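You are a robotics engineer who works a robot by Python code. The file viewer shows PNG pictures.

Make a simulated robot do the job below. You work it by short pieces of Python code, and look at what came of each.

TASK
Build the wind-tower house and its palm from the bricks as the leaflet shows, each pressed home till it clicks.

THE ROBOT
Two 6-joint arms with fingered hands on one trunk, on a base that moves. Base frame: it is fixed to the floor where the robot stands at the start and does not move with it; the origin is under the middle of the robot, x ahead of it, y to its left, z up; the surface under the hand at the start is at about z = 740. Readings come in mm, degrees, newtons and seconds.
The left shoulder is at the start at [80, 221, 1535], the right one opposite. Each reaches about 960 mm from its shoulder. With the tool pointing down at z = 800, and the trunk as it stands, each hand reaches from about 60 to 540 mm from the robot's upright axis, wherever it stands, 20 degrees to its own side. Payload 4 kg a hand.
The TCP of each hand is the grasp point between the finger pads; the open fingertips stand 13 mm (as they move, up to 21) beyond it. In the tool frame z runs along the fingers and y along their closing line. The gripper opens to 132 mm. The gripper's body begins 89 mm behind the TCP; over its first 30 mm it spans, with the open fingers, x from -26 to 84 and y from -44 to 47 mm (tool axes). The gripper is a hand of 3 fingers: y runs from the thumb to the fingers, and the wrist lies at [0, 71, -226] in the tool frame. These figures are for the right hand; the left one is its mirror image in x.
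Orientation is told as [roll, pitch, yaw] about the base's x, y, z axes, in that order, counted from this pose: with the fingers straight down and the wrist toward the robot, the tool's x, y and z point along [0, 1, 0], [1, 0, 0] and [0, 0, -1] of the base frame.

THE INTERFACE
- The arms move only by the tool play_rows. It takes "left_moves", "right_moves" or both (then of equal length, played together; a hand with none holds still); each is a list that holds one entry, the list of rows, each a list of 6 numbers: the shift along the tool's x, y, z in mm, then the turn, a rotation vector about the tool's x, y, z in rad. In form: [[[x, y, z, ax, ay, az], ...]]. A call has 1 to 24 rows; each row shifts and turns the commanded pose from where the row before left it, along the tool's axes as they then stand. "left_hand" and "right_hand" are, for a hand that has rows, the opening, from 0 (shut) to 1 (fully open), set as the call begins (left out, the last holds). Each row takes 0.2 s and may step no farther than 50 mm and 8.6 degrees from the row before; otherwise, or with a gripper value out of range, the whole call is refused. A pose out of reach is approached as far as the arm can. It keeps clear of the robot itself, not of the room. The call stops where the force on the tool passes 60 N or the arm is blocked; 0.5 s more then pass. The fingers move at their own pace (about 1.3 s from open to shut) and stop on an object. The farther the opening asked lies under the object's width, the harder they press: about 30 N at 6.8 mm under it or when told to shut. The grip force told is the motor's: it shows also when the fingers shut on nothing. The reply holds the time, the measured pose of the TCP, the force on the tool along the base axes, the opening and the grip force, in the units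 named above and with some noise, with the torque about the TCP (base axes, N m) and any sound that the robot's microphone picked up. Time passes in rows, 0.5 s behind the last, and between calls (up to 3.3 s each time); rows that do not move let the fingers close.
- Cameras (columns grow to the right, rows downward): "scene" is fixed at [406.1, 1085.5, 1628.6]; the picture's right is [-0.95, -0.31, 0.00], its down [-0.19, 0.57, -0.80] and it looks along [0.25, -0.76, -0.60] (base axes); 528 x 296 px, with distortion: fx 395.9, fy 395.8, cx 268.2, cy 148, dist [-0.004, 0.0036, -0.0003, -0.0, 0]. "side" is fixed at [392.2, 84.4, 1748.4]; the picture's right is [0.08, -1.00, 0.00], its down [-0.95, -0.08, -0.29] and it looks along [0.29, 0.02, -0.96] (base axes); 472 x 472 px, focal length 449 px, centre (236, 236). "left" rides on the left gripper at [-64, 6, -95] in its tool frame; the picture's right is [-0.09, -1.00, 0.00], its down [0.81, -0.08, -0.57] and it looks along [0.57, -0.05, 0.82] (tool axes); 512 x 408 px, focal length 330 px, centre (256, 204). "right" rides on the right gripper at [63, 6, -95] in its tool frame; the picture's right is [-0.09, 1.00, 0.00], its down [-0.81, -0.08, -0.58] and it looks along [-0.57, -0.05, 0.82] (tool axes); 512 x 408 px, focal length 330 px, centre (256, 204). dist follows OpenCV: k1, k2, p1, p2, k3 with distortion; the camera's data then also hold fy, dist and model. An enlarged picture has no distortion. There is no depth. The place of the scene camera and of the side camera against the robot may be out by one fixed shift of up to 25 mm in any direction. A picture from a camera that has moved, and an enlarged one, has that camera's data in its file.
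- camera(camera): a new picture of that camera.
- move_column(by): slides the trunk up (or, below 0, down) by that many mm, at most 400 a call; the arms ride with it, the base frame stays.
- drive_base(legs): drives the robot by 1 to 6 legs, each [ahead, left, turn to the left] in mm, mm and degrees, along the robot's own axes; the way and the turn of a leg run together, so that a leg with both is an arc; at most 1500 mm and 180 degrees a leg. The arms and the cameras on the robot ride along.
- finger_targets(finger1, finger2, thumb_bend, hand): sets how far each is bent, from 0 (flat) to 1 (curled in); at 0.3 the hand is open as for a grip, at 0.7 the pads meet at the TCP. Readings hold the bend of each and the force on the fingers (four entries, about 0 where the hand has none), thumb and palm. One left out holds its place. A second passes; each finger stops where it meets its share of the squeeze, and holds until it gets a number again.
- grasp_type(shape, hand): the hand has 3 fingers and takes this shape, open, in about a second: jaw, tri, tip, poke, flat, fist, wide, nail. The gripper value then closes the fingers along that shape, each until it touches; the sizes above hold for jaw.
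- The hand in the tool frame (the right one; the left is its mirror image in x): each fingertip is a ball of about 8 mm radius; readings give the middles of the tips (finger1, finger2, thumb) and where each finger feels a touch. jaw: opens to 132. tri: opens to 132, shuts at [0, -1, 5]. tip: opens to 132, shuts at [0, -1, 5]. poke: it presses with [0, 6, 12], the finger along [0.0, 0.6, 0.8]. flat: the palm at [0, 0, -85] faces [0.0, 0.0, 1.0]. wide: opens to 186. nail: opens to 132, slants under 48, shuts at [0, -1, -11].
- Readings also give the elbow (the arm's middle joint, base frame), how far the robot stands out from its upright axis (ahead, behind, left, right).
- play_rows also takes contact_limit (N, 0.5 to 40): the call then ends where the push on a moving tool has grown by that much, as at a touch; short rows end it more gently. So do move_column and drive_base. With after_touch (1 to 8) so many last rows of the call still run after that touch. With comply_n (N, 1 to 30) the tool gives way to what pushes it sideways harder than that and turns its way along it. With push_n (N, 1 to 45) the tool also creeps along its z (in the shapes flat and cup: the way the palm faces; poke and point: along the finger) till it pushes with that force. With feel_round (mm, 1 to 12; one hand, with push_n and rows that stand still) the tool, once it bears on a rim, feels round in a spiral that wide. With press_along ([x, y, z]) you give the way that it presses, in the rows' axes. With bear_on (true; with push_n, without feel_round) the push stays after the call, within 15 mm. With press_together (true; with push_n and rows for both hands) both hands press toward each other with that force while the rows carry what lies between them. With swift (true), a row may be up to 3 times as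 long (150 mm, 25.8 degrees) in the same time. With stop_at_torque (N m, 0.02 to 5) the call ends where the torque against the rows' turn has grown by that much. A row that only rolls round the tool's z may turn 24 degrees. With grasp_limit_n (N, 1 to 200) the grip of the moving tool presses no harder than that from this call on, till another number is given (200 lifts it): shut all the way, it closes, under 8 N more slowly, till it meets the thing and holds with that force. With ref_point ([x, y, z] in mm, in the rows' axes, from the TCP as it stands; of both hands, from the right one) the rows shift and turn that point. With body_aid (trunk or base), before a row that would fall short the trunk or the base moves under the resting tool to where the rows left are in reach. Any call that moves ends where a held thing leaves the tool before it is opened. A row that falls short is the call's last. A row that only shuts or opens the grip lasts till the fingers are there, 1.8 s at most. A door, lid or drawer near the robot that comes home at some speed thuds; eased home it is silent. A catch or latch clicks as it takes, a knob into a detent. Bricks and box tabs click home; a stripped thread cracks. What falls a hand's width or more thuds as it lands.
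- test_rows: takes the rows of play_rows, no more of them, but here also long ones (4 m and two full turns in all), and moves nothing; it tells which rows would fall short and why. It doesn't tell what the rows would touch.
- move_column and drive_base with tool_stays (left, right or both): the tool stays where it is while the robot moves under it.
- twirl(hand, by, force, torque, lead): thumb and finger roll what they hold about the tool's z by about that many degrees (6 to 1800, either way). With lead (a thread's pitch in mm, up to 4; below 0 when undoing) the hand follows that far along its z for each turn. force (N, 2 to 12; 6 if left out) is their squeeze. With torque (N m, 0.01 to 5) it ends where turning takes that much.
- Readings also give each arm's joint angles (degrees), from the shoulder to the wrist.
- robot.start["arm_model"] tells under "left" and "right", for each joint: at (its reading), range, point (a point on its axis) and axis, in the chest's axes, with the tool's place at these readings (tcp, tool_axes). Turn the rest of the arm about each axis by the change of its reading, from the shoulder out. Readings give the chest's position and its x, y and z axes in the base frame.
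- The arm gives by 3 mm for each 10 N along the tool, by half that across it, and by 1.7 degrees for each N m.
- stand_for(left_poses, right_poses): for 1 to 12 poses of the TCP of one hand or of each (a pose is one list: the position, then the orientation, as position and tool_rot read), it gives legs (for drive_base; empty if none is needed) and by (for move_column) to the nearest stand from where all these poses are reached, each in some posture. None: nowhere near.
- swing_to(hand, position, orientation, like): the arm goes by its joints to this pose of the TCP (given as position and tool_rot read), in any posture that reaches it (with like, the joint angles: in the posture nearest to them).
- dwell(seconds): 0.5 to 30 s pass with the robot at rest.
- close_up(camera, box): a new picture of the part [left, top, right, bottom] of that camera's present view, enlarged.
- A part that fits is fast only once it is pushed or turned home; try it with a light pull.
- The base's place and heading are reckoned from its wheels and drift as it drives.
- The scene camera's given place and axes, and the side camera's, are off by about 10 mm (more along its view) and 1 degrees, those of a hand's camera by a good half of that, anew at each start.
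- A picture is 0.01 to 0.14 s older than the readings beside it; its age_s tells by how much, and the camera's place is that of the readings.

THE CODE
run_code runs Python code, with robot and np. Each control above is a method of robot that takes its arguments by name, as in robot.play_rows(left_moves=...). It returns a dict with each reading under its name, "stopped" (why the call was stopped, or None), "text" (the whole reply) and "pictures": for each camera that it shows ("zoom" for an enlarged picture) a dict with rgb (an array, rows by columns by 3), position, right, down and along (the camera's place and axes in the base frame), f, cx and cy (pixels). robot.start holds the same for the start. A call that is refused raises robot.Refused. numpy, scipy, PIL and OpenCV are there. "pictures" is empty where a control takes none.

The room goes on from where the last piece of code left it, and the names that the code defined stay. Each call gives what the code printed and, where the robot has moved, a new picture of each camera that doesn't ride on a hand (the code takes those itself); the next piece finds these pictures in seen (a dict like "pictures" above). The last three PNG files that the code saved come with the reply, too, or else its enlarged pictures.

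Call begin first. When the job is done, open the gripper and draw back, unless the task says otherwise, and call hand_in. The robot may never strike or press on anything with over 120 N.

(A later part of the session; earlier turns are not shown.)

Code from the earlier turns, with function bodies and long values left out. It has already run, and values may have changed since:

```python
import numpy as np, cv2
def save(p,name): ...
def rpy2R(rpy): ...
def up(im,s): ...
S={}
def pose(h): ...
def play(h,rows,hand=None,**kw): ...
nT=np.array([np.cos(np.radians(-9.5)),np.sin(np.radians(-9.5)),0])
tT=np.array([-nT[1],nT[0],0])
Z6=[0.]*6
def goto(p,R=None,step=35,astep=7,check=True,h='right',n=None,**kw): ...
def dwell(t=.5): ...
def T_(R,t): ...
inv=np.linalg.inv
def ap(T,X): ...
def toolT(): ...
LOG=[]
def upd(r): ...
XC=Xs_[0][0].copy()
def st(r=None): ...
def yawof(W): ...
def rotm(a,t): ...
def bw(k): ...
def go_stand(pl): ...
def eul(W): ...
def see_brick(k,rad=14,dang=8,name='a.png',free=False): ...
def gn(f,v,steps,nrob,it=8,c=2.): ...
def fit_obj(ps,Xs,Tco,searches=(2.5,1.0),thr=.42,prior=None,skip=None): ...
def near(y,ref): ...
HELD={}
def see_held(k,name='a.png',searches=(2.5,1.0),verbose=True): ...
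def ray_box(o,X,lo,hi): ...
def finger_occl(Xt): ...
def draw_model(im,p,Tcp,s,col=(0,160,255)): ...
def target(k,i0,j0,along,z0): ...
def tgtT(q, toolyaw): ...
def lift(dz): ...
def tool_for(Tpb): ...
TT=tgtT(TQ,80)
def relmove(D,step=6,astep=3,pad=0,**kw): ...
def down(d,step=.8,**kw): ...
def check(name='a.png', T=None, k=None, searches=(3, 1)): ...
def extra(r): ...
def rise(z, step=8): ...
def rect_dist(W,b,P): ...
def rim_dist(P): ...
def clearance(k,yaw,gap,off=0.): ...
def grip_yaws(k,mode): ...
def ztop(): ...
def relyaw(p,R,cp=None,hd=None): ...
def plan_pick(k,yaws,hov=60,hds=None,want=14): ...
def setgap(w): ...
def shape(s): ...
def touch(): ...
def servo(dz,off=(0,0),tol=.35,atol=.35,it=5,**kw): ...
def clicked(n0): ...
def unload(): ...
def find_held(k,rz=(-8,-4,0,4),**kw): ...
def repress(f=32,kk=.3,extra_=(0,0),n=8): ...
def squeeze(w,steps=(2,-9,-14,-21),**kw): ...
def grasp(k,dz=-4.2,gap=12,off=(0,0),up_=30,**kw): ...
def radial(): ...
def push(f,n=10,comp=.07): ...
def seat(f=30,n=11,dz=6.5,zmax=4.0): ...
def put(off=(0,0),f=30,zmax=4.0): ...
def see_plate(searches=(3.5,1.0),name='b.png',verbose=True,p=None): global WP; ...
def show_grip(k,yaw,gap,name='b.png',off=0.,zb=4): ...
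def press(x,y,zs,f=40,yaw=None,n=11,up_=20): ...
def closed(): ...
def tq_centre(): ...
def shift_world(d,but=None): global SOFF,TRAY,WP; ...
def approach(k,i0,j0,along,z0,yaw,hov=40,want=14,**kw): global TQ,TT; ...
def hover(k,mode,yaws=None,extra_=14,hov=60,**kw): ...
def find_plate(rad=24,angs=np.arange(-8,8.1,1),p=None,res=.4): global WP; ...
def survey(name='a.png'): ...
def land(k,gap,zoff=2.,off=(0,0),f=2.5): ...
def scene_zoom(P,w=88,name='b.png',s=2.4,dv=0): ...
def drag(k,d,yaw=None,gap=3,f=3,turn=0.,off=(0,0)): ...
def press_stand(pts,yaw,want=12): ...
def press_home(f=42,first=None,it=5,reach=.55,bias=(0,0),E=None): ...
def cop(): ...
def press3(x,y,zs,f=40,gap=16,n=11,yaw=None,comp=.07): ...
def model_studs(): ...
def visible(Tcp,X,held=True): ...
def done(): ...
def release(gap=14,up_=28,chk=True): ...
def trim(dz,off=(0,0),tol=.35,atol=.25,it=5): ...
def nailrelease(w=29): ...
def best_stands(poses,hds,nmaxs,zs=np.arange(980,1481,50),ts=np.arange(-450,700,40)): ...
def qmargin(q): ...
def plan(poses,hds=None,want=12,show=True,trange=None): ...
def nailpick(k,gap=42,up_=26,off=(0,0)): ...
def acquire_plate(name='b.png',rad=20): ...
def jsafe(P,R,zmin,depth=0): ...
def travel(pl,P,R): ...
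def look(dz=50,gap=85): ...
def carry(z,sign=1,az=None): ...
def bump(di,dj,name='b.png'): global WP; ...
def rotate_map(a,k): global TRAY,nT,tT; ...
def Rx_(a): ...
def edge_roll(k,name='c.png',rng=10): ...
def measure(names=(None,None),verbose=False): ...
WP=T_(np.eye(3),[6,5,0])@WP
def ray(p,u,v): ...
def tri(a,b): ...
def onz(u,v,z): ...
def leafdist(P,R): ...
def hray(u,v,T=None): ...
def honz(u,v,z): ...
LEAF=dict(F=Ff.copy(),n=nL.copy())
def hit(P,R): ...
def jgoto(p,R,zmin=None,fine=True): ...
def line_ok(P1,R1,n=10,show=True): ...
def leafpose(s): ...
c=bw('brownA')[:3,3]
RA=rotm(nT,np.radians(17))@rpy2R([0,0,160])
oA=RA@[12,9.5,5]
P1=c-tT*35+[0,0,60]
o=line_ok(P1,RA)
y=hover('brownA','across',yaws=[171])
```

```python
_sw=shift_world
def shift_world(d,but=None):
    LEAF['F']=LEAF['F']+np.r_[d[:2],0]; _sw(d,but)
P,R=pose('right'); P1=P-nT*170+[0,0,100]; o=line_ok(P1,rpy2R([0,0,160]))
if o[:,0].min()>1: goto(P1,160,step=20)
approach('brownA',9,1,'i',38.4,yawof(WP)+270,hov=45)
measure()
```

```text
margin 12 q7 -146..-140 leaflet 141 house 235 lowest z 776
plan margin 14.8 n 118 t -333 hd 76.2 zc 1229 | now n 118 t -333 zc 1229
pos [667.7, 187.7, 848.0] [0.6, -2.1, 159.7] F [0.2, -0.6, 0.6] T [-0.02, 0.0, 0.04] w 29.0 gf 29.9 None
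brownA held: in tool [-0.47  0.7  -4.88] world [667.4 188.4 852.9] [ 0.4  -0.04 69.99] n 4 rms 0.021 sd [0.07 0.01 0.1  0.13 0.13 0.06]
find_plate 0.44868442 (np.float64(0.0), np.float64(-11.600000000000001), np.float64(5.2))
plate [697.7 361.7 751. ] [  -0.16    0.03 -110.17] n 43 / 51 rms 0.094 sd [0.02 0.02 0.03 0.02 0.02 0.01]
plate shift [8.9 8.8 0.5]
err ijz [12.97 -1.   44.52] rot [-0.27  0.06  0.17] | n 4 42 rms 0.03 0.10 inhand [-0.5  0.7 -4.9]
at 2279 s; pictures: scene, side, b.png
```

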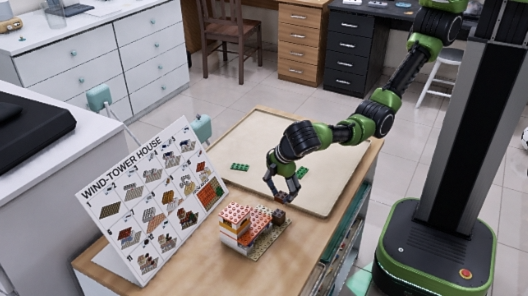

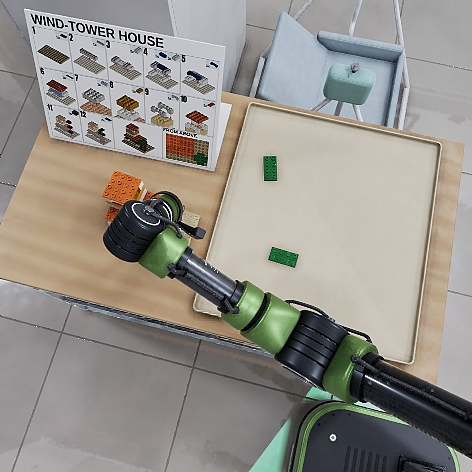

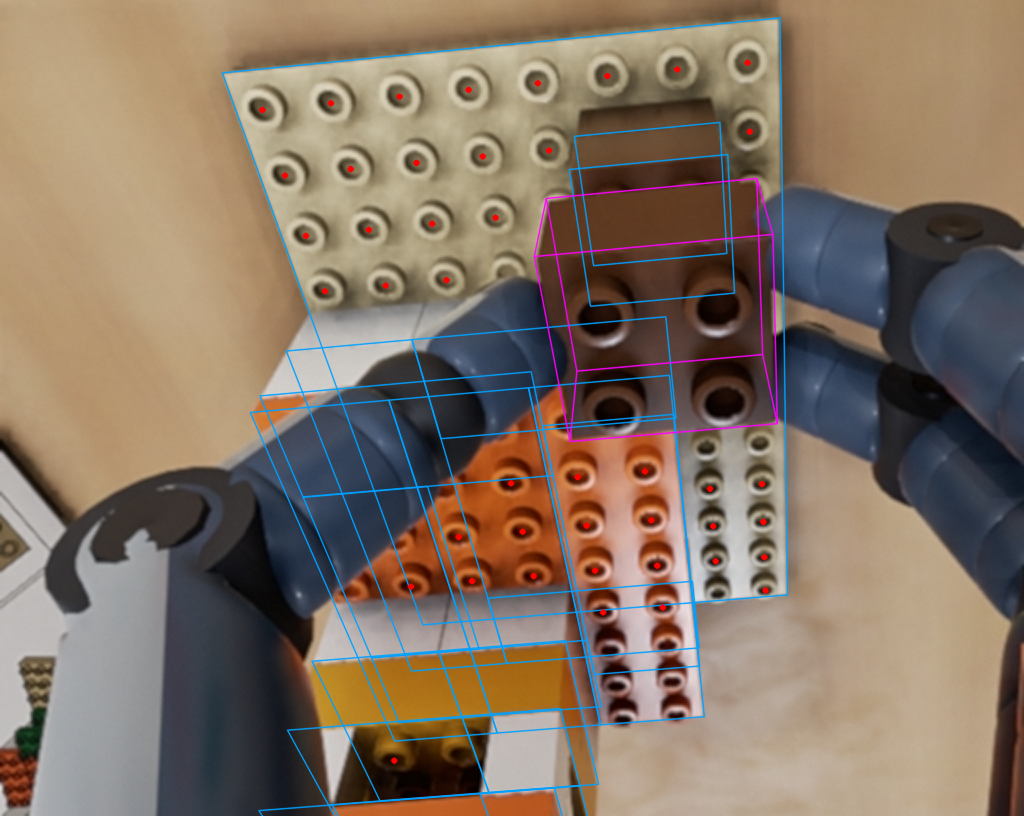

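```python
servo(32,tol=1.5,it=2)
ok=put(f=17)
```

```text
err ijz [12.97 -1.   44.52] rot [-0.28  0.06  0.18] | n 4 42 rms 0.03 0.10 inhand [-0.5  0.7 -4.9] 
err ijz [ 0.04 -1.36 32.65] rot [-0.56 -0.09  0.22] | n 4 40 rms 0.02 0.11 inhand [-0.5  0.6 -4.9] 
err ijz [ 0.06 -1.38 32.69] rot [-0.56 -0.08  0.22] | n 4 41 rms 0.02 0.08 inhand [-0.5  0.6 -4.9] 
err ijz [ 0.43  1.93 13.15] rot [-3.17 -1.37  0.2 ] | n 4 44 rms 0.01 0.09 inhand [-0.5 -1.3 -5. ] 
err ijz [ 0.44  0.34 14.04] rot [ 0.3   0.26 -0.32] | n 4 48 rms 0.01 0.09 inhand [-0.5 -1.3 -4.9] 
err ijz [ 0.47  0.33 14.04] rot [ 0.28  0.28 -0.29] | n 4 48 rms 0.02 0.09 inhand [-0.5 -1.3 -4.9] 
err ijz [-0.55 -0.57  7.08] rot [ 0.02  0.06 -0.25] | n 4 49 rms 0.02 0.11 inhand [-0.6 -1.2 -4.9] 
err ijz [-0.18  0.84  5.93] rot [0.06 0.01 0.18] | n 4 49 rms 0.02 0.11 inhand [-0.5 -1.2 -4.9] 
err ijz [0.72 0.47 6.37] rot [ 0.06 -0.02  0.19] | n 4 51 rms 0.02 0.09 inhand [-0.5 -1.2 -4.9] 
err ijz [-0.35 -0.55  6.48] rot [ 0.07 -0.09 -0.2 ] | n 4 51 rms 0.02 0.08 inhand [-0.5 -1.1 -5. ] 
err ijz [-0.23 -0.7   6.  ] rot [-0.16  0.19  0.13] | n 4 51 rms 0.02 0.11 inhand [-0.5 -1.1 -5. ] 
err ijz [-0.51  0.23  6.77] rot [-0.14  0.08  0.01] | n 4 49 rms 0.02 0.10 inhand [-0.5 -1.1 -5. ] 
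err ijz [ 0.13 -0.23  3.01] rot [0.8  1.23 0.09] | n 4 50 rms 0.02 0.09 inhand [-0.4 -0.5 -5. ] 
  >> heard: click
pos [672.2, 200.9, 799.5] [-0.7, 1.5, 159.7] F [1.0, -0.7, 17.0] T [-0.02, 0.07, -0.02] w 28.6 gf 29.8 None
err ijz [-0.15 -0.03 -0.14] rot [0.23 0.52 0.08] | n 4 50 rms 0.04 0.10 inhand [-0.6 -0.7 -6. ] 
click
at 2291 s; pictures: scene, side, b.png
```

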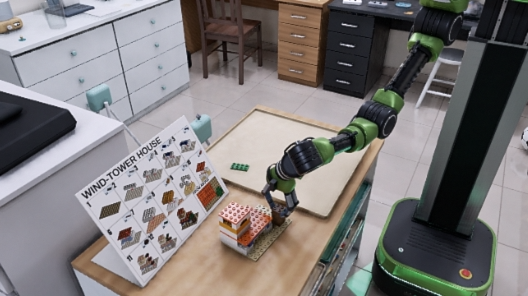

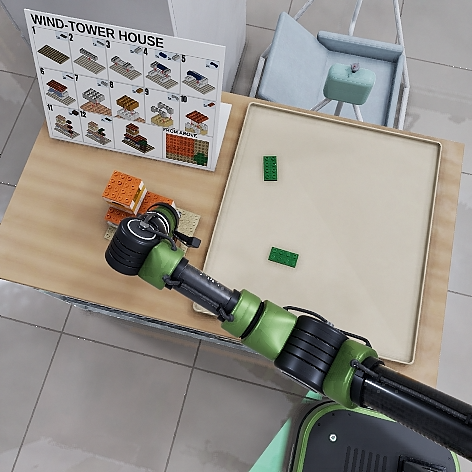

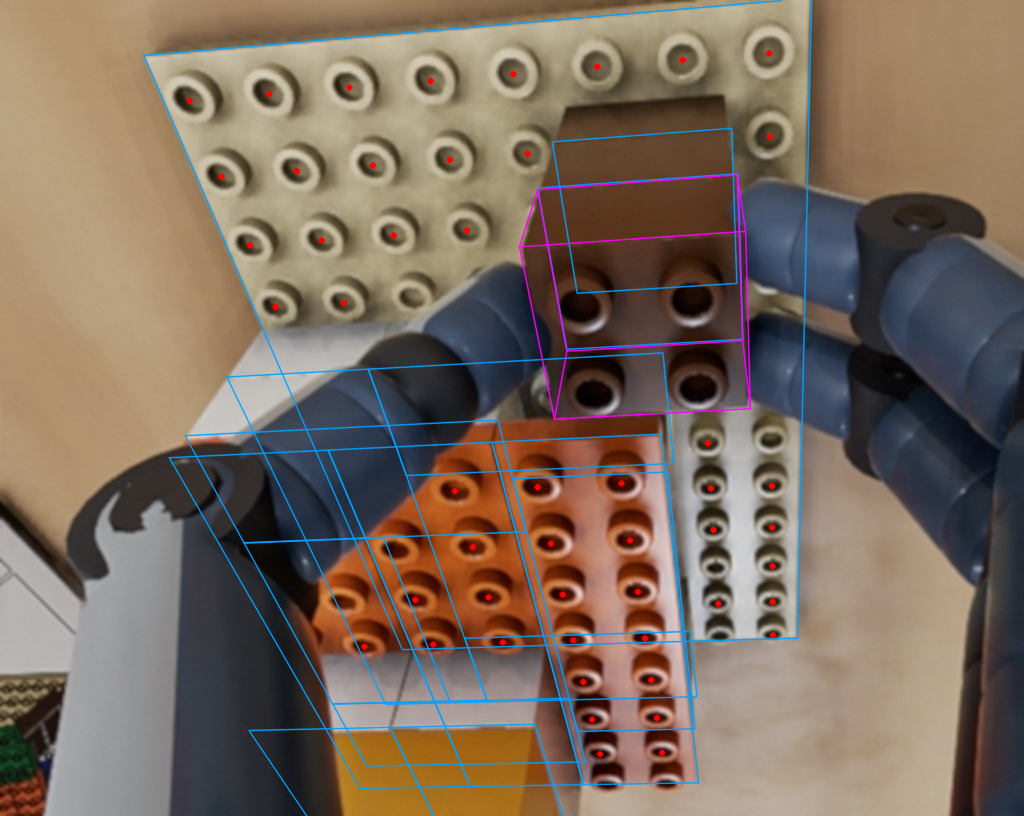

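```python
release(gap=12,up_=28); done()
y=hover('grB','across',yaws=[163]); print(y,clearance('grB',y,44))
```

```text
CHECK brownA ijz [-0.01 -0.04  0.06] rot [0.21 0.12 0.01] | n 4 64 rms 0.01 0.13 plate [697.3 360.3 750.2] -110.16
placed ['w8', 'w4', 'w6', 'w5', 'blue', 'w3', 'barch', 'or8C', 'or8B', 'or8A', 'w1', 'w2', 'yelA', 'yelB', 'archA', 'archB', 'or4A', 'or4B', 'brownC', 'brownB', 'brownA']
 yaw 163 margin 18.9 n 118 t -333 hd 76.2 zc 1280
pos [657.3, -64.5, 816.3] [-0.3, 0.4, 163.1] F [-0.3, 0.9, 0.6] T [0.02, 0.0, 0.02] w 83.9 gf 0.0 
grB seen [650.9 -51.6 755.6] [-0.02  0.   72.72] n 8 rms 0.015 score 0.70
drift [-5.2 13.9  0.9] SOFF [-15.9 -59.8   0. ]
163 (117.38680928265636, 'rim')
at 2307 s; pictures: scene, side, a.png
```

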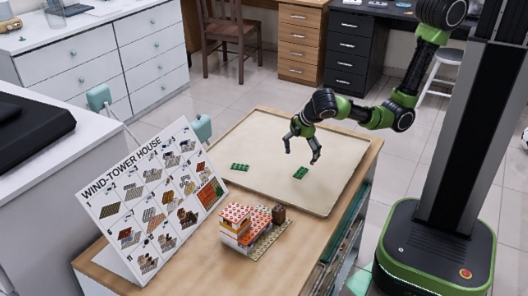

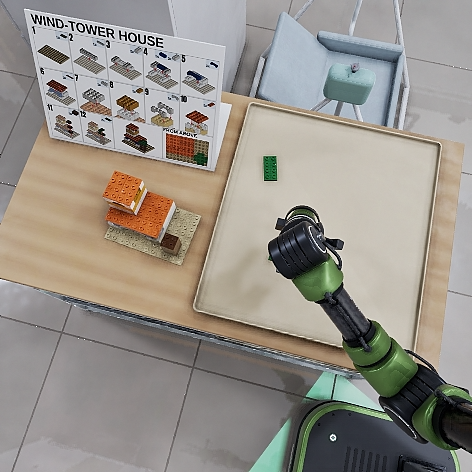

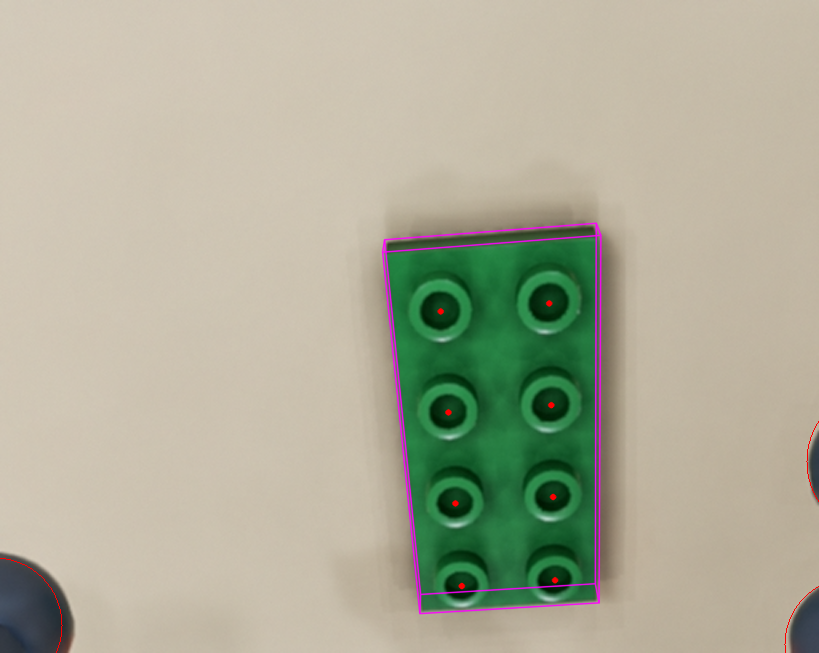

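```python
WP=T_(np.eye(3),[5.2,-13.9,0])@WP; LEAF['F']=LEAF['F']+[5.2,-13.9,0]
nailpick('grB',gap=42)
upd(robot.dwell(seconds=1.5)); see_held('grB'); st(); print(S['right_finger forces'])
if HELD['Ttb'][2,3]<-6.3 and S['right_gripper_force']>3:
    approach('grB',8,1,'i',57.6,yawof(WP)+270,hov=35)
    measure()
```

```text
grB seen [650.1 -53.  753.7] [-0.02 -0.04 72.82] n 8 rms 0.027 score 0.67
grB seen [651.  -52.8 753.4] [-0.01 -0.05 72.94] n 8 rms 0.027 score 0.70
pos [650.8, -53.2, 744.4] [-0.1, -0.4, 162.8] F [0.3, 0.2, 1.9] T [0.02, -0.03, 0.0] w 41.3 gf 0.0 stopped in row 11 (right hand): the force on the tool changed by as much as was asked; the commanded pose now lies on the row's line, as far along as the tool got
grB seen [651.1 -53.  755.5] [ 0.01 -0.09 72.93] n 8 rms 0.046 score 0.67
landed [ -0.3  -0.1 -11.1] [[12.1, 28.9, -10.9], [-11.8, 29.0, -11.3], [-0.3, -29.5, -12.0]] [0.1, 0.0, 0.0, 0.1, 1.4, 0.1]
pos [650.1, -52.7, 744.4] [-0.1, -0.5, 162.7] F [-0.7, 0.0, 3.1] T [0.0, 0.0, -0.01] w 26.3 gf 5.4 None
grB held: in tool [ -0.37  -1.03 -11.24] world [651.3 -52.7 755.6] [ 0.09 -0.15 72.93] n 8 rms 0.053 sd [0.05 0.01 0.07 0.09 0.06 0.02]
pos [649.8, -51.4, 767.7] [-0.1, -0.5, 162.7] F [0.0, -0.2, 0.8] T [0.0, -0.03, -0.01] w 22.6 gf 5.3 None
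[[12.3, 19.4, -11.1], [-12.4, 18.4, -11.1], [0.0, -19.8, -12.3]] [1.8, 1.6, 0.0, 0.1, 3.4, 0.1] [[11.7, 13.2, -4.4], [-10.5, 13.4, -4.4], [0.7, -18.4, -2.2]]
grB held: in tool [-0.68 -2.43 -8.53] world [652.4 -51.5 776.2] [ 3.65  0.85 72.93] n 8 rms 0.057 sd [0.05 0.01 0.07 0.09 0.07 0.02]
grB held: in tool [-0.68 -2.42 -8.49] world [652.5 -51.3 776.3] [ 3.76  0.91 72.93] n 8 rms 0.053 sd [0.05 0.01 0.07 0.09 0.07 0.02]
pos [649.9, -51.2, 767.8] [-0.1, -0.5, 162.7] F [0.7, -0.1, -0.6] T [-0.03, 0.05, -0.01] w 22.5 gf 5.0 
[1.8, 1.6, 0.0, 0.0, 3.4, 0.1]
plan margin 16.9 n 118 t -333 hd 76.2 zc 1280 | now n 118 t -333 zc 1280
pos [670.9, 197.4, 841.2] [-0.9, 3.4, 159.3] F [-1.3, -0.3, 1.2] T [-0.02, 0.0, -0.02] w 22.6 gf 5.6 None
grB held: in tool [-0.61 -2.24 -8.4 ] world [672.7 197.2 849.7] [-1.47 -1.88 69.4 ] n 8 rms 0.058 sd [0.05 0.01 0.07 0.1  0.07 0.02]
find_plate 0.51544523 (np.float64(0.0), np.float64(-1.6), np.float64(0.8))
plate [698.5 361.1 751. ] [  -0.02   -0.03 -110.26] n 33 / 35 rms 0.089 sd [0.02 0.03 0.03 0.03 0.02 0.01]
plate shift [1.  0.8 0.8]
err ijz [ 2.66  0.55 34.64] rot [ 1.45  1.84 -0.37] | n 8 32 rms 0.06 0.07 inhand [-0.6 -2.2 -8.4]
at 2331 s; pictures: scene, side, a.png, b.png
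```

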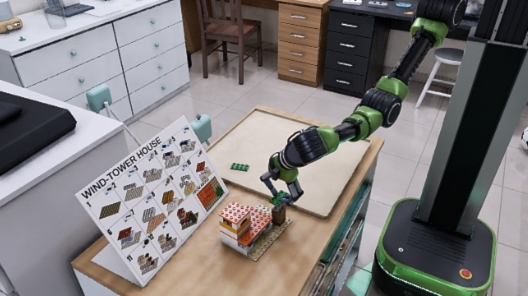

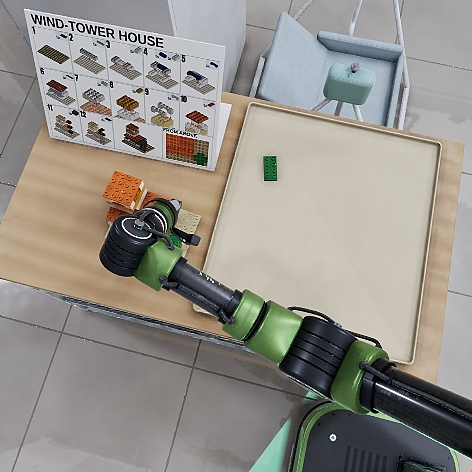

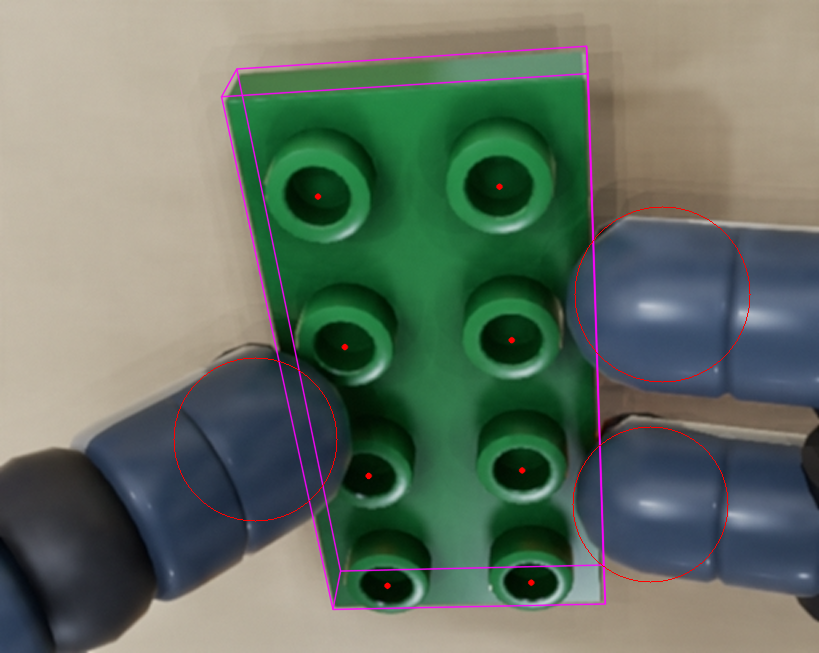

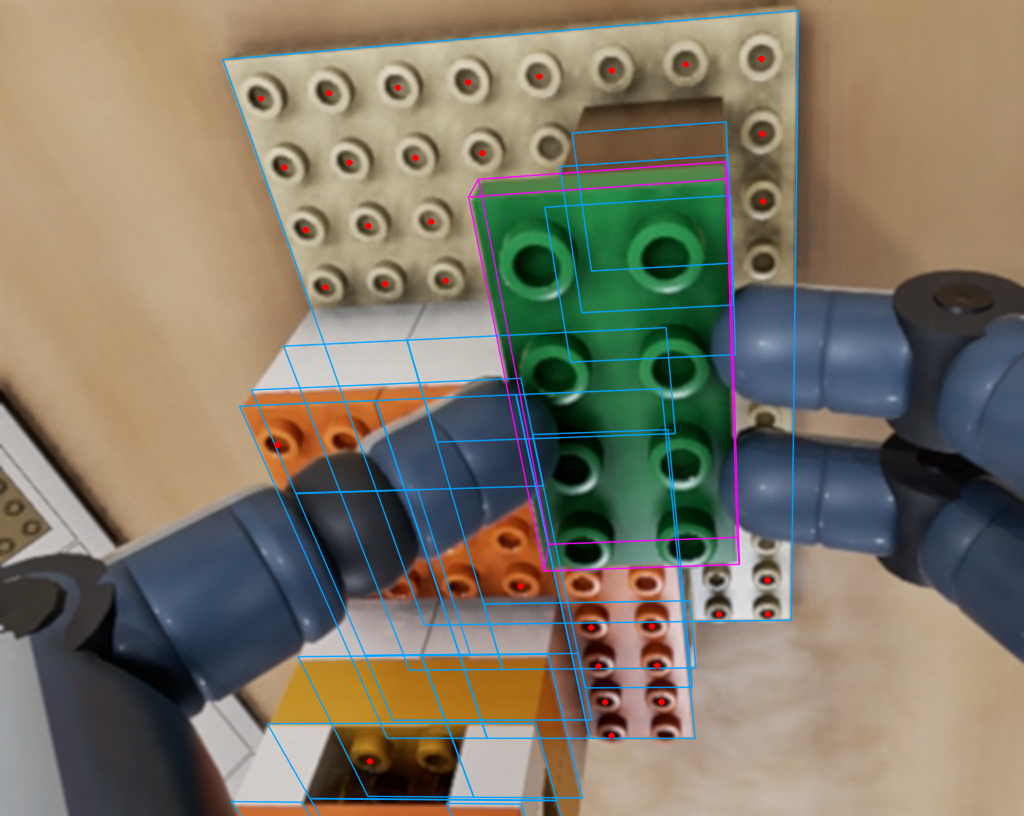

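```python
servo(18,tol=1,it=2); servo(6.5,tol=.4,atol=.35,it=7)
Tpb,E,a=measure()
if np.hypot(*E[:2])<.65:
    r=down(5.5,step=.6,contact_limit=1.5); st(r); Tpb,E,a=measure((None,'b.png'))
```

```text
err ijz [ 2.67  0.56 34.65] rot [ 1.44  1.85 -0.36] | n 8 31 rms 0.06 0.07 inhand [-0.6 -2.2 -8.4] 
err ijz [-0.57 -0.89 18.15] rot [ 0.71 -0.85  0.14] | n 8 34 rms 0.05 0.05 inhand [-0.6 -1.9 -8.2] 
err ijz [-0.1   0.4  17.98] rot [ 0.16 -0.01  0.17] | n 8 32 rms 0.06 0.09 inhand [-0.7 -1.9 -8.2] 
err ijz [-0.15  0.47 18.07] rot [ 0.13 -0.12  0.15] | n 8 35 rms 0.05 0.08 inhand [-0.6 -1.9 -8.2] 
err ijz [ 0.21 -0.31  6.93] rot [ 0.08 -0.02  0.2 ] | n 8 42 rms 0.05 0.08 inhand [-0.6 -1.9 -8.2] 
err ijz [ 0.21 -0.28  6.93] rot [ 0.09 -0.03  0.2 ] | n 8 39 rms 0.05 0.07 inhand [-0.7 -1.9 -8.2] 
pos [671.0, 199.4, 810.0] [0.1, 1.0, 160.0] F [0.0, 0.8, 0.9] T [0.0, -0.03, 0.01] w 22.9 gf 4.9 stopped in row 8 (right hand): the force on the tool changed by as much as was asked; the commanded pose now lies on the row's line, as far along as the tool got
err ijz [0.92 0.75 4.25] rot [-1.54  0.11  0.16] | n 8 42 rms 0.03 0.08 inhand [-0.6 -2.4 -8.5]
at 2336 s; pictures: scene, side, b.png
```

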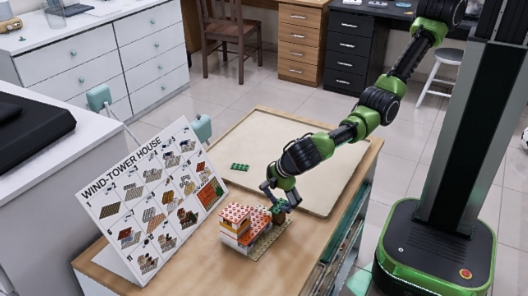

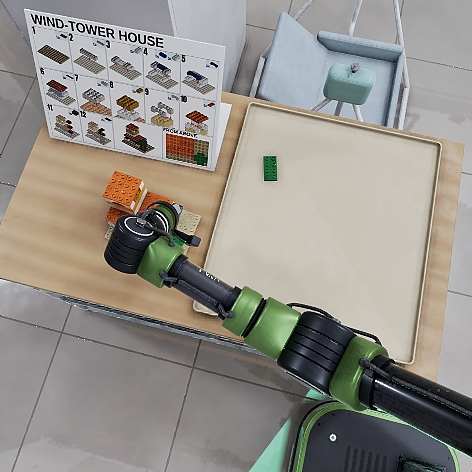

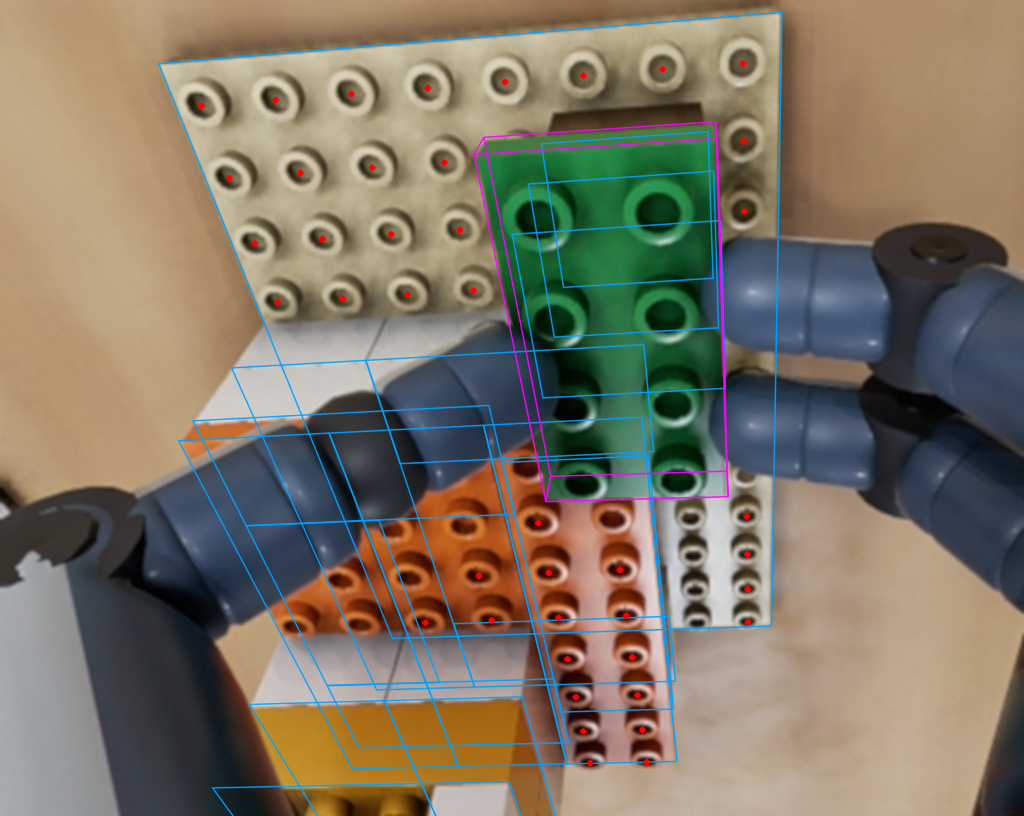

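```python
for it in range(3):
    E,a=trim(4.6,(0,0.1),tol=.4,atol=.4,it=4)
    if E[2]<3.75: break
    r=down(2,step=.4,contact_limit=1.5); Tpb,E,a=measure(); st(r)
    if E[2]<3.9 and np.hypot(*E[:2])<.65: break
measure((None,'b.png'))
```

```text
err ijz [0.93 0.77 4.2 ] rot [-1.56  0.15  0.17] | n 8 44 rms 0.04 0.08 inhand [-0.6 -2.4 -8.5] 
err ijz [-0.35  0.78  4.36] rot [-1.82  0.07 -0.36] | n 8 43 rms 0.03 0.10 inhand [-0.6 -2.4 -8.5] 
err ijz [-0.02  0.33  4.89] rot [-2.03  0.34  0.09] | n 8 41 rms 0.04 0.07 inhand [-0.6 -2.4 -8.5] 
err ijz [-0.12  0.01  3.46] rot [-0.52  0.6   0.17] | n 8 43 rms 0.07 0.10 inhand [-0.7 -2.  -8.2] 
pos [671.7, 200.2, 809.8] [0.0, 0.6, 160.0] F [0.2, 0.4, 0.0] T [0.06, -0.01, 0.0] w 22.0 gf 4.8 stopped in row 5 (right hand): the force on the tool changed by as much as was asked; the commanded pose now lies on the row's line, as far along as the tool got
err ijz [-0.11 -0.    3.47] rot [-0.58  0.57  0.18] | n 8 42 rms 0.06 0.10 inhand [-0.6 -2.  -8.2]
at 2339 s; pictures: scene, side, b.png
```

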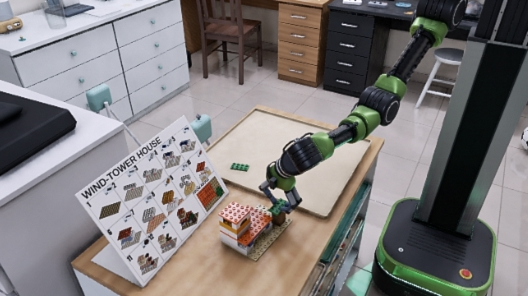

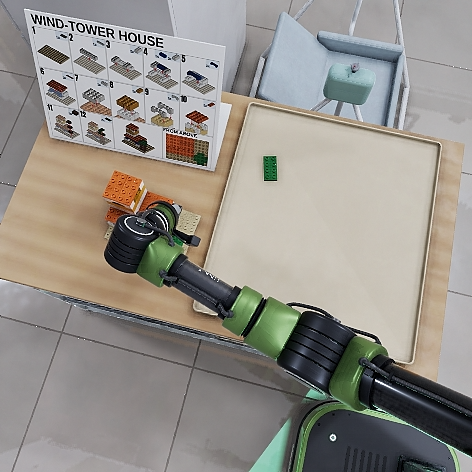

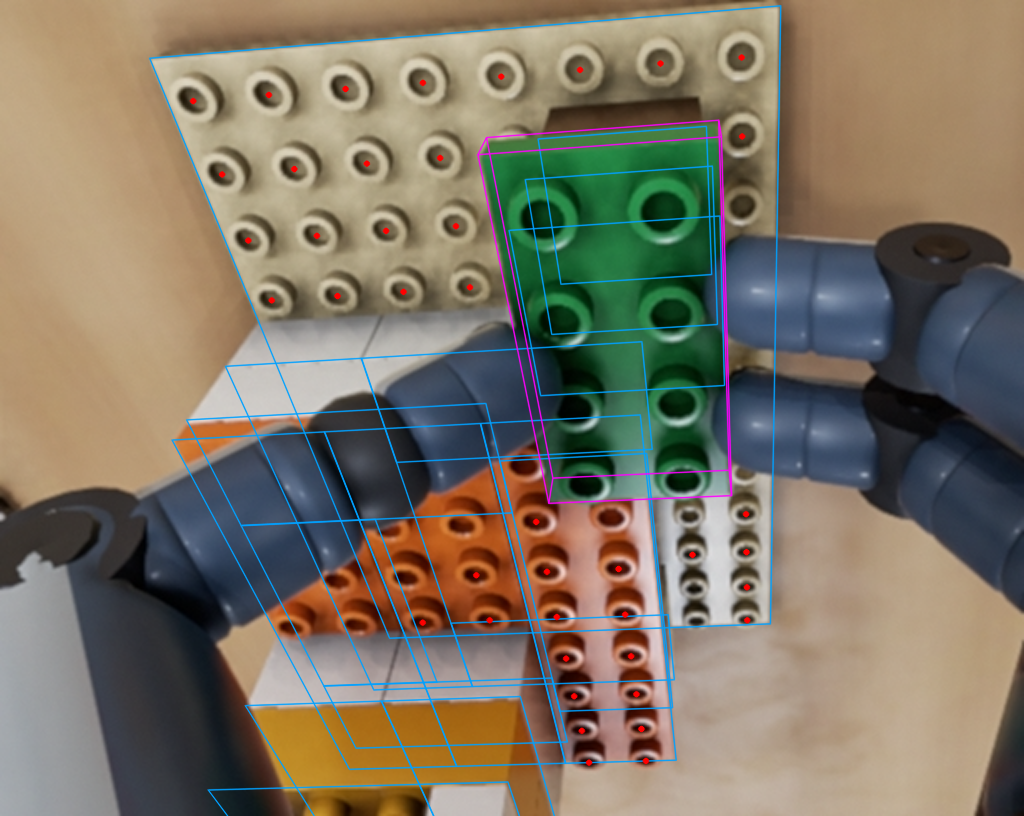

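```python
Tpb,E,a=nailrelease(w=30)
if E[2]<4.1 and np.hypot(*E[:2])<.7:
    x,y,z=tq_centre(); Rp=rotm(WP[:3,0],np.radians(-5))@rpy2R([0,0,yawof(WP)+270])
    h=press3(x,y+2,z+3.5,19,gap=4,yaw=Rp,comp=.1); print(h); look()
```

```text
pos [671.7, 199.9, 809.5] [0.0, 0.6, 160.0] F [-0.7, 0.2, -0.2] T [0.01, 0.0, -0.01] w 29.3 gf 0.1 None
pos [669.7, 200.2, 817.0] [0.0, 0.6, 160.0] F [0.9, 0.4, 0.2] T [0.02, 0.01, 0.0] w 29.3 gf 0.1 None
CHECK grB ijz [0.04 0.03 3.46] rot [-0.49  0.57  0.07] | n 8 60 rms 0.01 0.12 plate [696.6 360.7 750.1] -110.2
  >> heard: click
press 160 34 z 831.4 -> 828.2 F [1.4, -1.8, 21.0] CoP ij [-0.  -7.6] [[12.5, 8.7, 5.9], [-11.3, 8.8, 4.8], [-0.3, -12.9, 3.8]] None
['heard: click']
find_plate 0.43479106 (np.float64(-1.0), np.float64(1.6), np.float64(-2.8000000000000003))
CHECK grB ijz [-0.03 -0.86 -0.02] rot [ 1.18  0.19 -0.11] | n 8 60 rms 0.02 0.12 plate [696.5 362.4 750.3] -110.94
at 2362 s; pictures: scene, side, a.png
```

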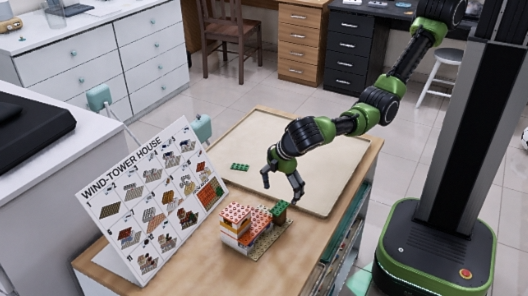

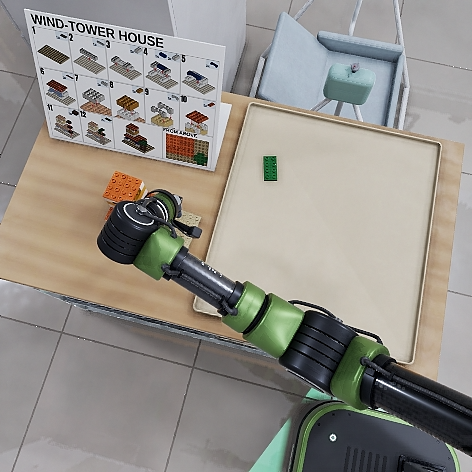

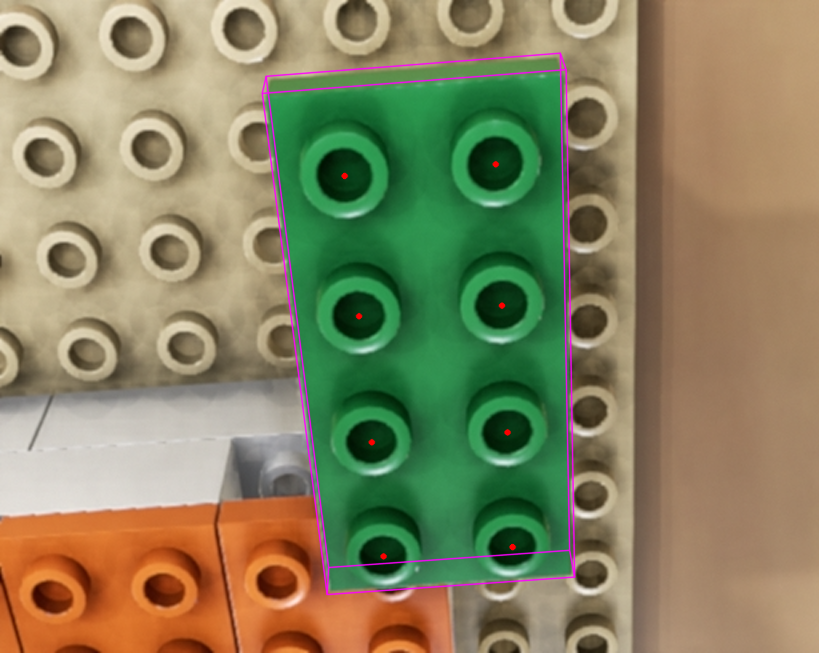

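```python
def Fij(): return (WP[:3,:3].T@np.array(S['right_wrist_force'],float)).round(1)
def press4(x,y,zs,f,R,gap=4,shift=(0,0),n=11):
    # as press3, but the sideways make-up is given in plate axes and is taken back while unloading
    shape('jaw'); setgap(gap); P=ap(WP,[x,y,zs+15]); r=goto(P+[0,0,8],R,step=12,check=False)
    for i in range(4):
        ft=see_plate(name=None,verbose=False); e=ap(inv(XC@ft['T']),[0,0,0])[:2]-[x,y]
        if np.hypot(*e)<.9: break
        r=goto(pose('right')[0]-WP[:3,:2]@e,R,check=False)
    n0=len(LOG); r=down(16,step=1.2,contact_limit=3); p0=pose('right')[0]
    v=pose('right')[1].T@(WP[:3,:2]@np.array(shift,float))/5
    r=play('right',[[float(v[0]),float(v[1]),0,0,0,0]]*5+[Z6]*(n-5),push_n=f)
    print('press F ij',Fij(),'CoP',(WP[:3,:3].T@cop())[:2].round(1),'moved',(WP[:3,:3].T@(pose('right')[0]-p0)).round(1),S['right_fingertips'],S['right_finger forces'])
    r=play('right',[[-float(v[0]),-float(v[1]),0,0,0,0]]*5+[Z6],push_n=3); print('eased F ij',Fij(),'moved',(WP[:3,:3].T@(pose('right')[0]-p0)).round(1))
    rise(P[2]+14)
    return [l for t in LOG[n0:] for l in t.split('\n') if l.startswith('heard')]
h=press4(x,y+5,z,22,Rp,shift=(0,0)); print(h); look()
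```

```text
>> heard: pop
press F ij [ 2.1  7.9 21.5] CoP [  6.6 -13. ] moved [-0.5  2.9 -2.9] [[11.7, 8.7, 4.4], [-11.6, 9.4, 5.2], [-0.5, -11.7, 4.0]] [18.3, 7.6, 0.1, 0.1, 0.0, 0.1]
eased F ij [ 0.7 -0.6  0.2] moved [ 0.1 -0.3 -1.7]
['heard: pop']
find_plate 0.46137875 (np.float64(-1.0), np.float64(0.4), np.float64(-2.0))
CHECK grB ijz [ 0.25 -2.77  0.39] rot [2.43 0.37 0.  ] | n 8 60 rms 0.02 0.13 plate [695.5 362.  750.8] -111.44
at 2377 s; pictures: scene, side, a.png
```

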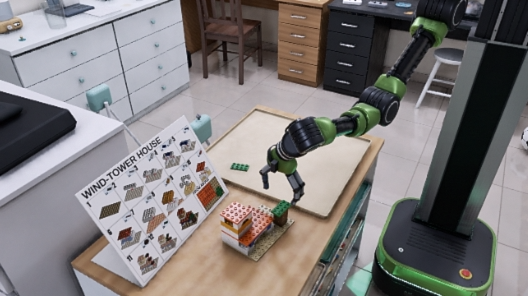

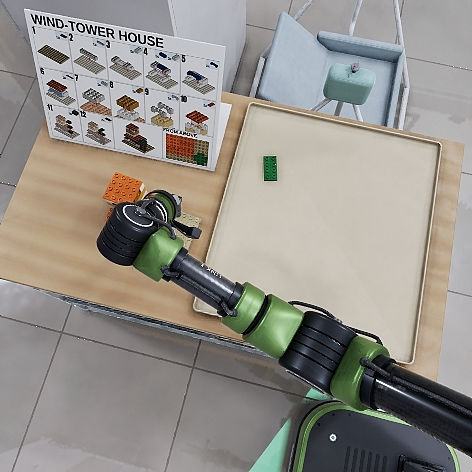

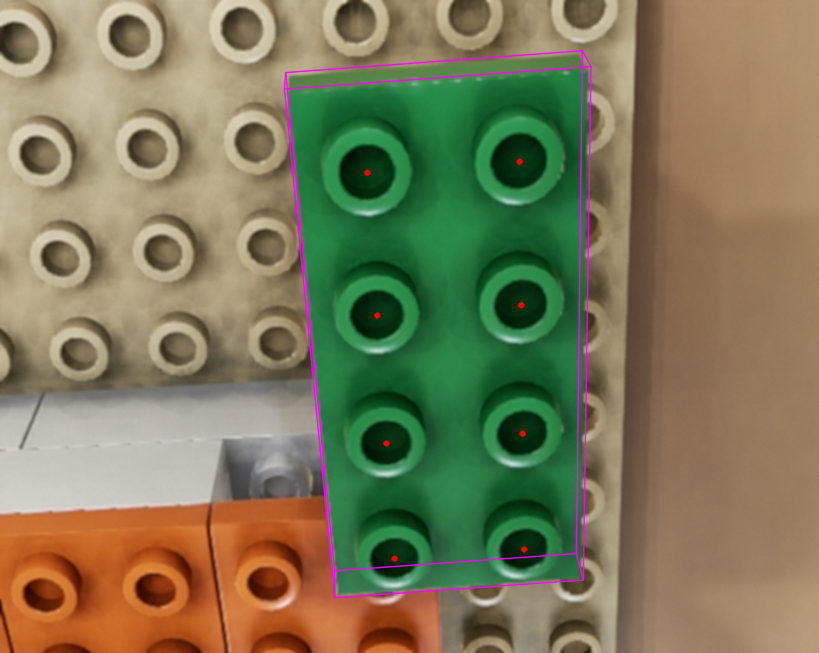

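```python
yw=yawof(WP)+270; setgap(50)
def tcp_to(x,y,z,yw,it=3,tol=.8,**kw):
    r=goto(ap(WP,[x,y,z]),yw,check=False,**kw)
    for i in range(it):
        if r['stopped']: st(r); break
        ft=see_plate(name=None,verbose=False); e=ap(inv(XC@ft['T']),[0,0,0])-[x,y,z]
        if np.abs(e).max()<tol: break
        r=goto(pose('right')[0]-WP[:3,:3]@e,yw,check=False,**kw)
    print('tcp err',e.round(1)); return r
tcp_to(160,33,85,yw,step=10); r=tcp_to(160,33.3,52,yw,step=4,contact_limit=3); st(r)
HELD['k']='grB'; HELD['Ttb']=inv(toolT())@WP@T_(np.eye(3),[0,-2.7,.4])@TT; find_held('grB',rz=(-1,0,1),name='a.png'); measure()
p=robot.close_up(camera='scene',box=[235,175,323,250])['pictures']['zoom']; save(up(p['rgb'],2),'b.png')
```

```text
tcp err [ 0.3 -0.5 -0.8]
tcp err [-0.1  0.4 -0.1]
pos [668.9, 201.7, 802.7] [-0.3, -0.1, 158.4] F [0.4, -0.6, -0.8] T [-0.01, -0.01, -0.01] w 49.3 gf 0.1 None
grB held: in tool [  0.06   4.52 -12.5 ] world [664.7 203.2 815.2] [-2.6  -0.43 68.64] n 8 rms 0.067 sd [0.05 0.01 0.07 0.09 0.06 0.02]
err ijz [ 0.08 -2.85  0.48] rot [2.66 0.37 0.01] | n 8 42 rms 0.07 0.10 inhand [  0.1   4.5 -12.5]
at 2383 s; pictures: scene, side, a.png, b.png
```

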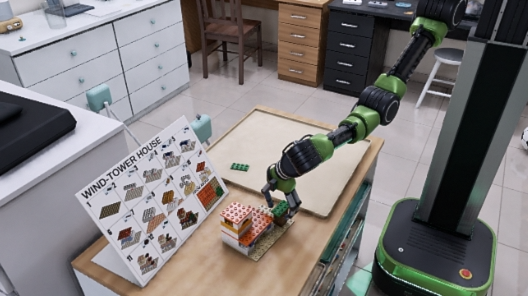

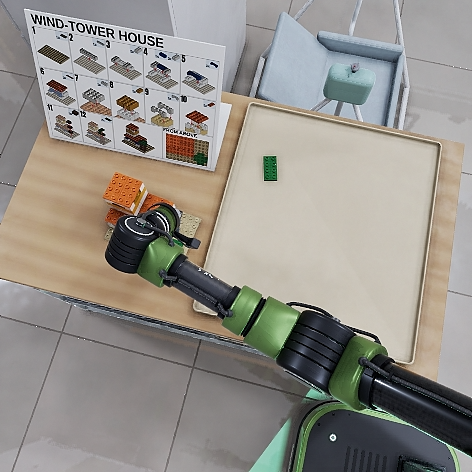

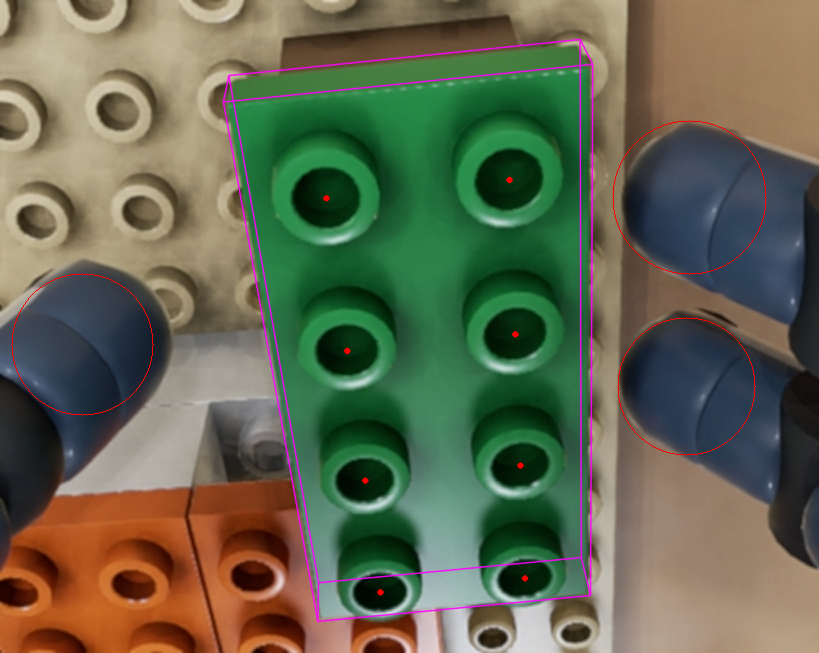

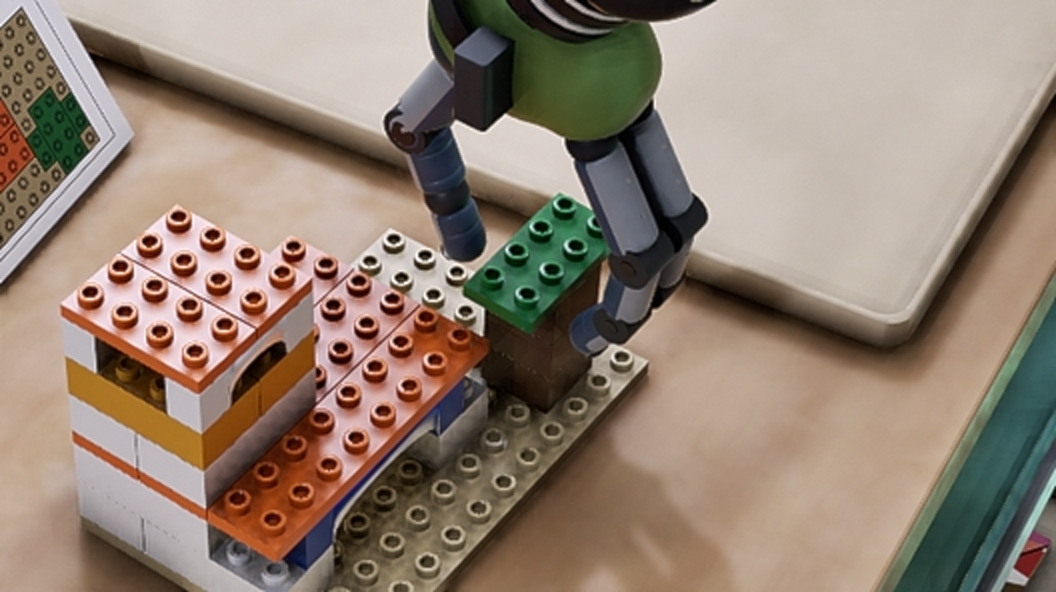

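```python
r=tcp_to(160,31.2,52,yw,step=2)
n0=len(LOG); squeeze(32,steps=(6,2,-7,-12))
HELD['Ttb']=inv(toolT())@WP@T_(np.eye(3),[0,-2.7,.4])@TT; find_held('grB',rz=(-1,0,1),name=None); measure(); print(Fij())
v=pose('right')[1].T@(WP[:3,:2]@np.array([1.1,1.5]))/5
r=play('right',[[float(v[0]),float(v[1]),0,0,0,0]]*5+[Z6]*6,push_n=18); print('F ij',Fij()); measure((None,'b.png'))
print([l for t in LOG[n0:] for l in t.split('\n') if l.startswith('heard')])
```

```text
tcp err [-0.3 -0.3  0.2]
  ask 38 w 38.5 gf 0.0 Fz 0.3 [[11.8, 26.8, 4.6], [-11.7, 27.3, 5.1], [0.1, -28.8, 3.7]]
  ask 34 w 33.2 gf 0.1 Fz -0.5 [[12.6, 25.9, 5.9], [-11.8, 25.0, 6.0], [0.1, -27.0, 5.1]]
  ask 25 w 28.6 gf 14.8 Fz 0.4 [[12.4, 21.7, 4.8], [-11.3, 22.3, 4.8], [0.7, -22.2, 3.0]]
  ask 20 w 28.4 gf 30.2 Fz -0.3 [[11.5, 20.5, 4.7], [-12.2, 20.8, 4.6], [-0.1, -21.2, 2.9]]
grB held: in tool [  0.48   1.51 -13.8 ] world [663.8 200.8 816.3] [-2.6  -0.23 68.66] n 8 rms 0.077 sd [0.05 0.01 0.07 0.09 0.06 0.02]
err ijz [ 0.05 -2.88  0.37] rot [2.7  0.5  0.03] | n 8 45 rms 0.06 0.10 inhand [  0.5   1.5 -13.8] 
[ 0.8 -1.5 -0.3]
F ij [ 2.5 -0.2 17.1]
err ijz [-1.   -1.34  0.13] rot [ 1.36 -0.39  0.08] | n 8 40 rms 0.06 0.08 inhand [  0.3   1.2 -15.2] 
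[]
at 2391 s; pictures: scene, side, b.png
```

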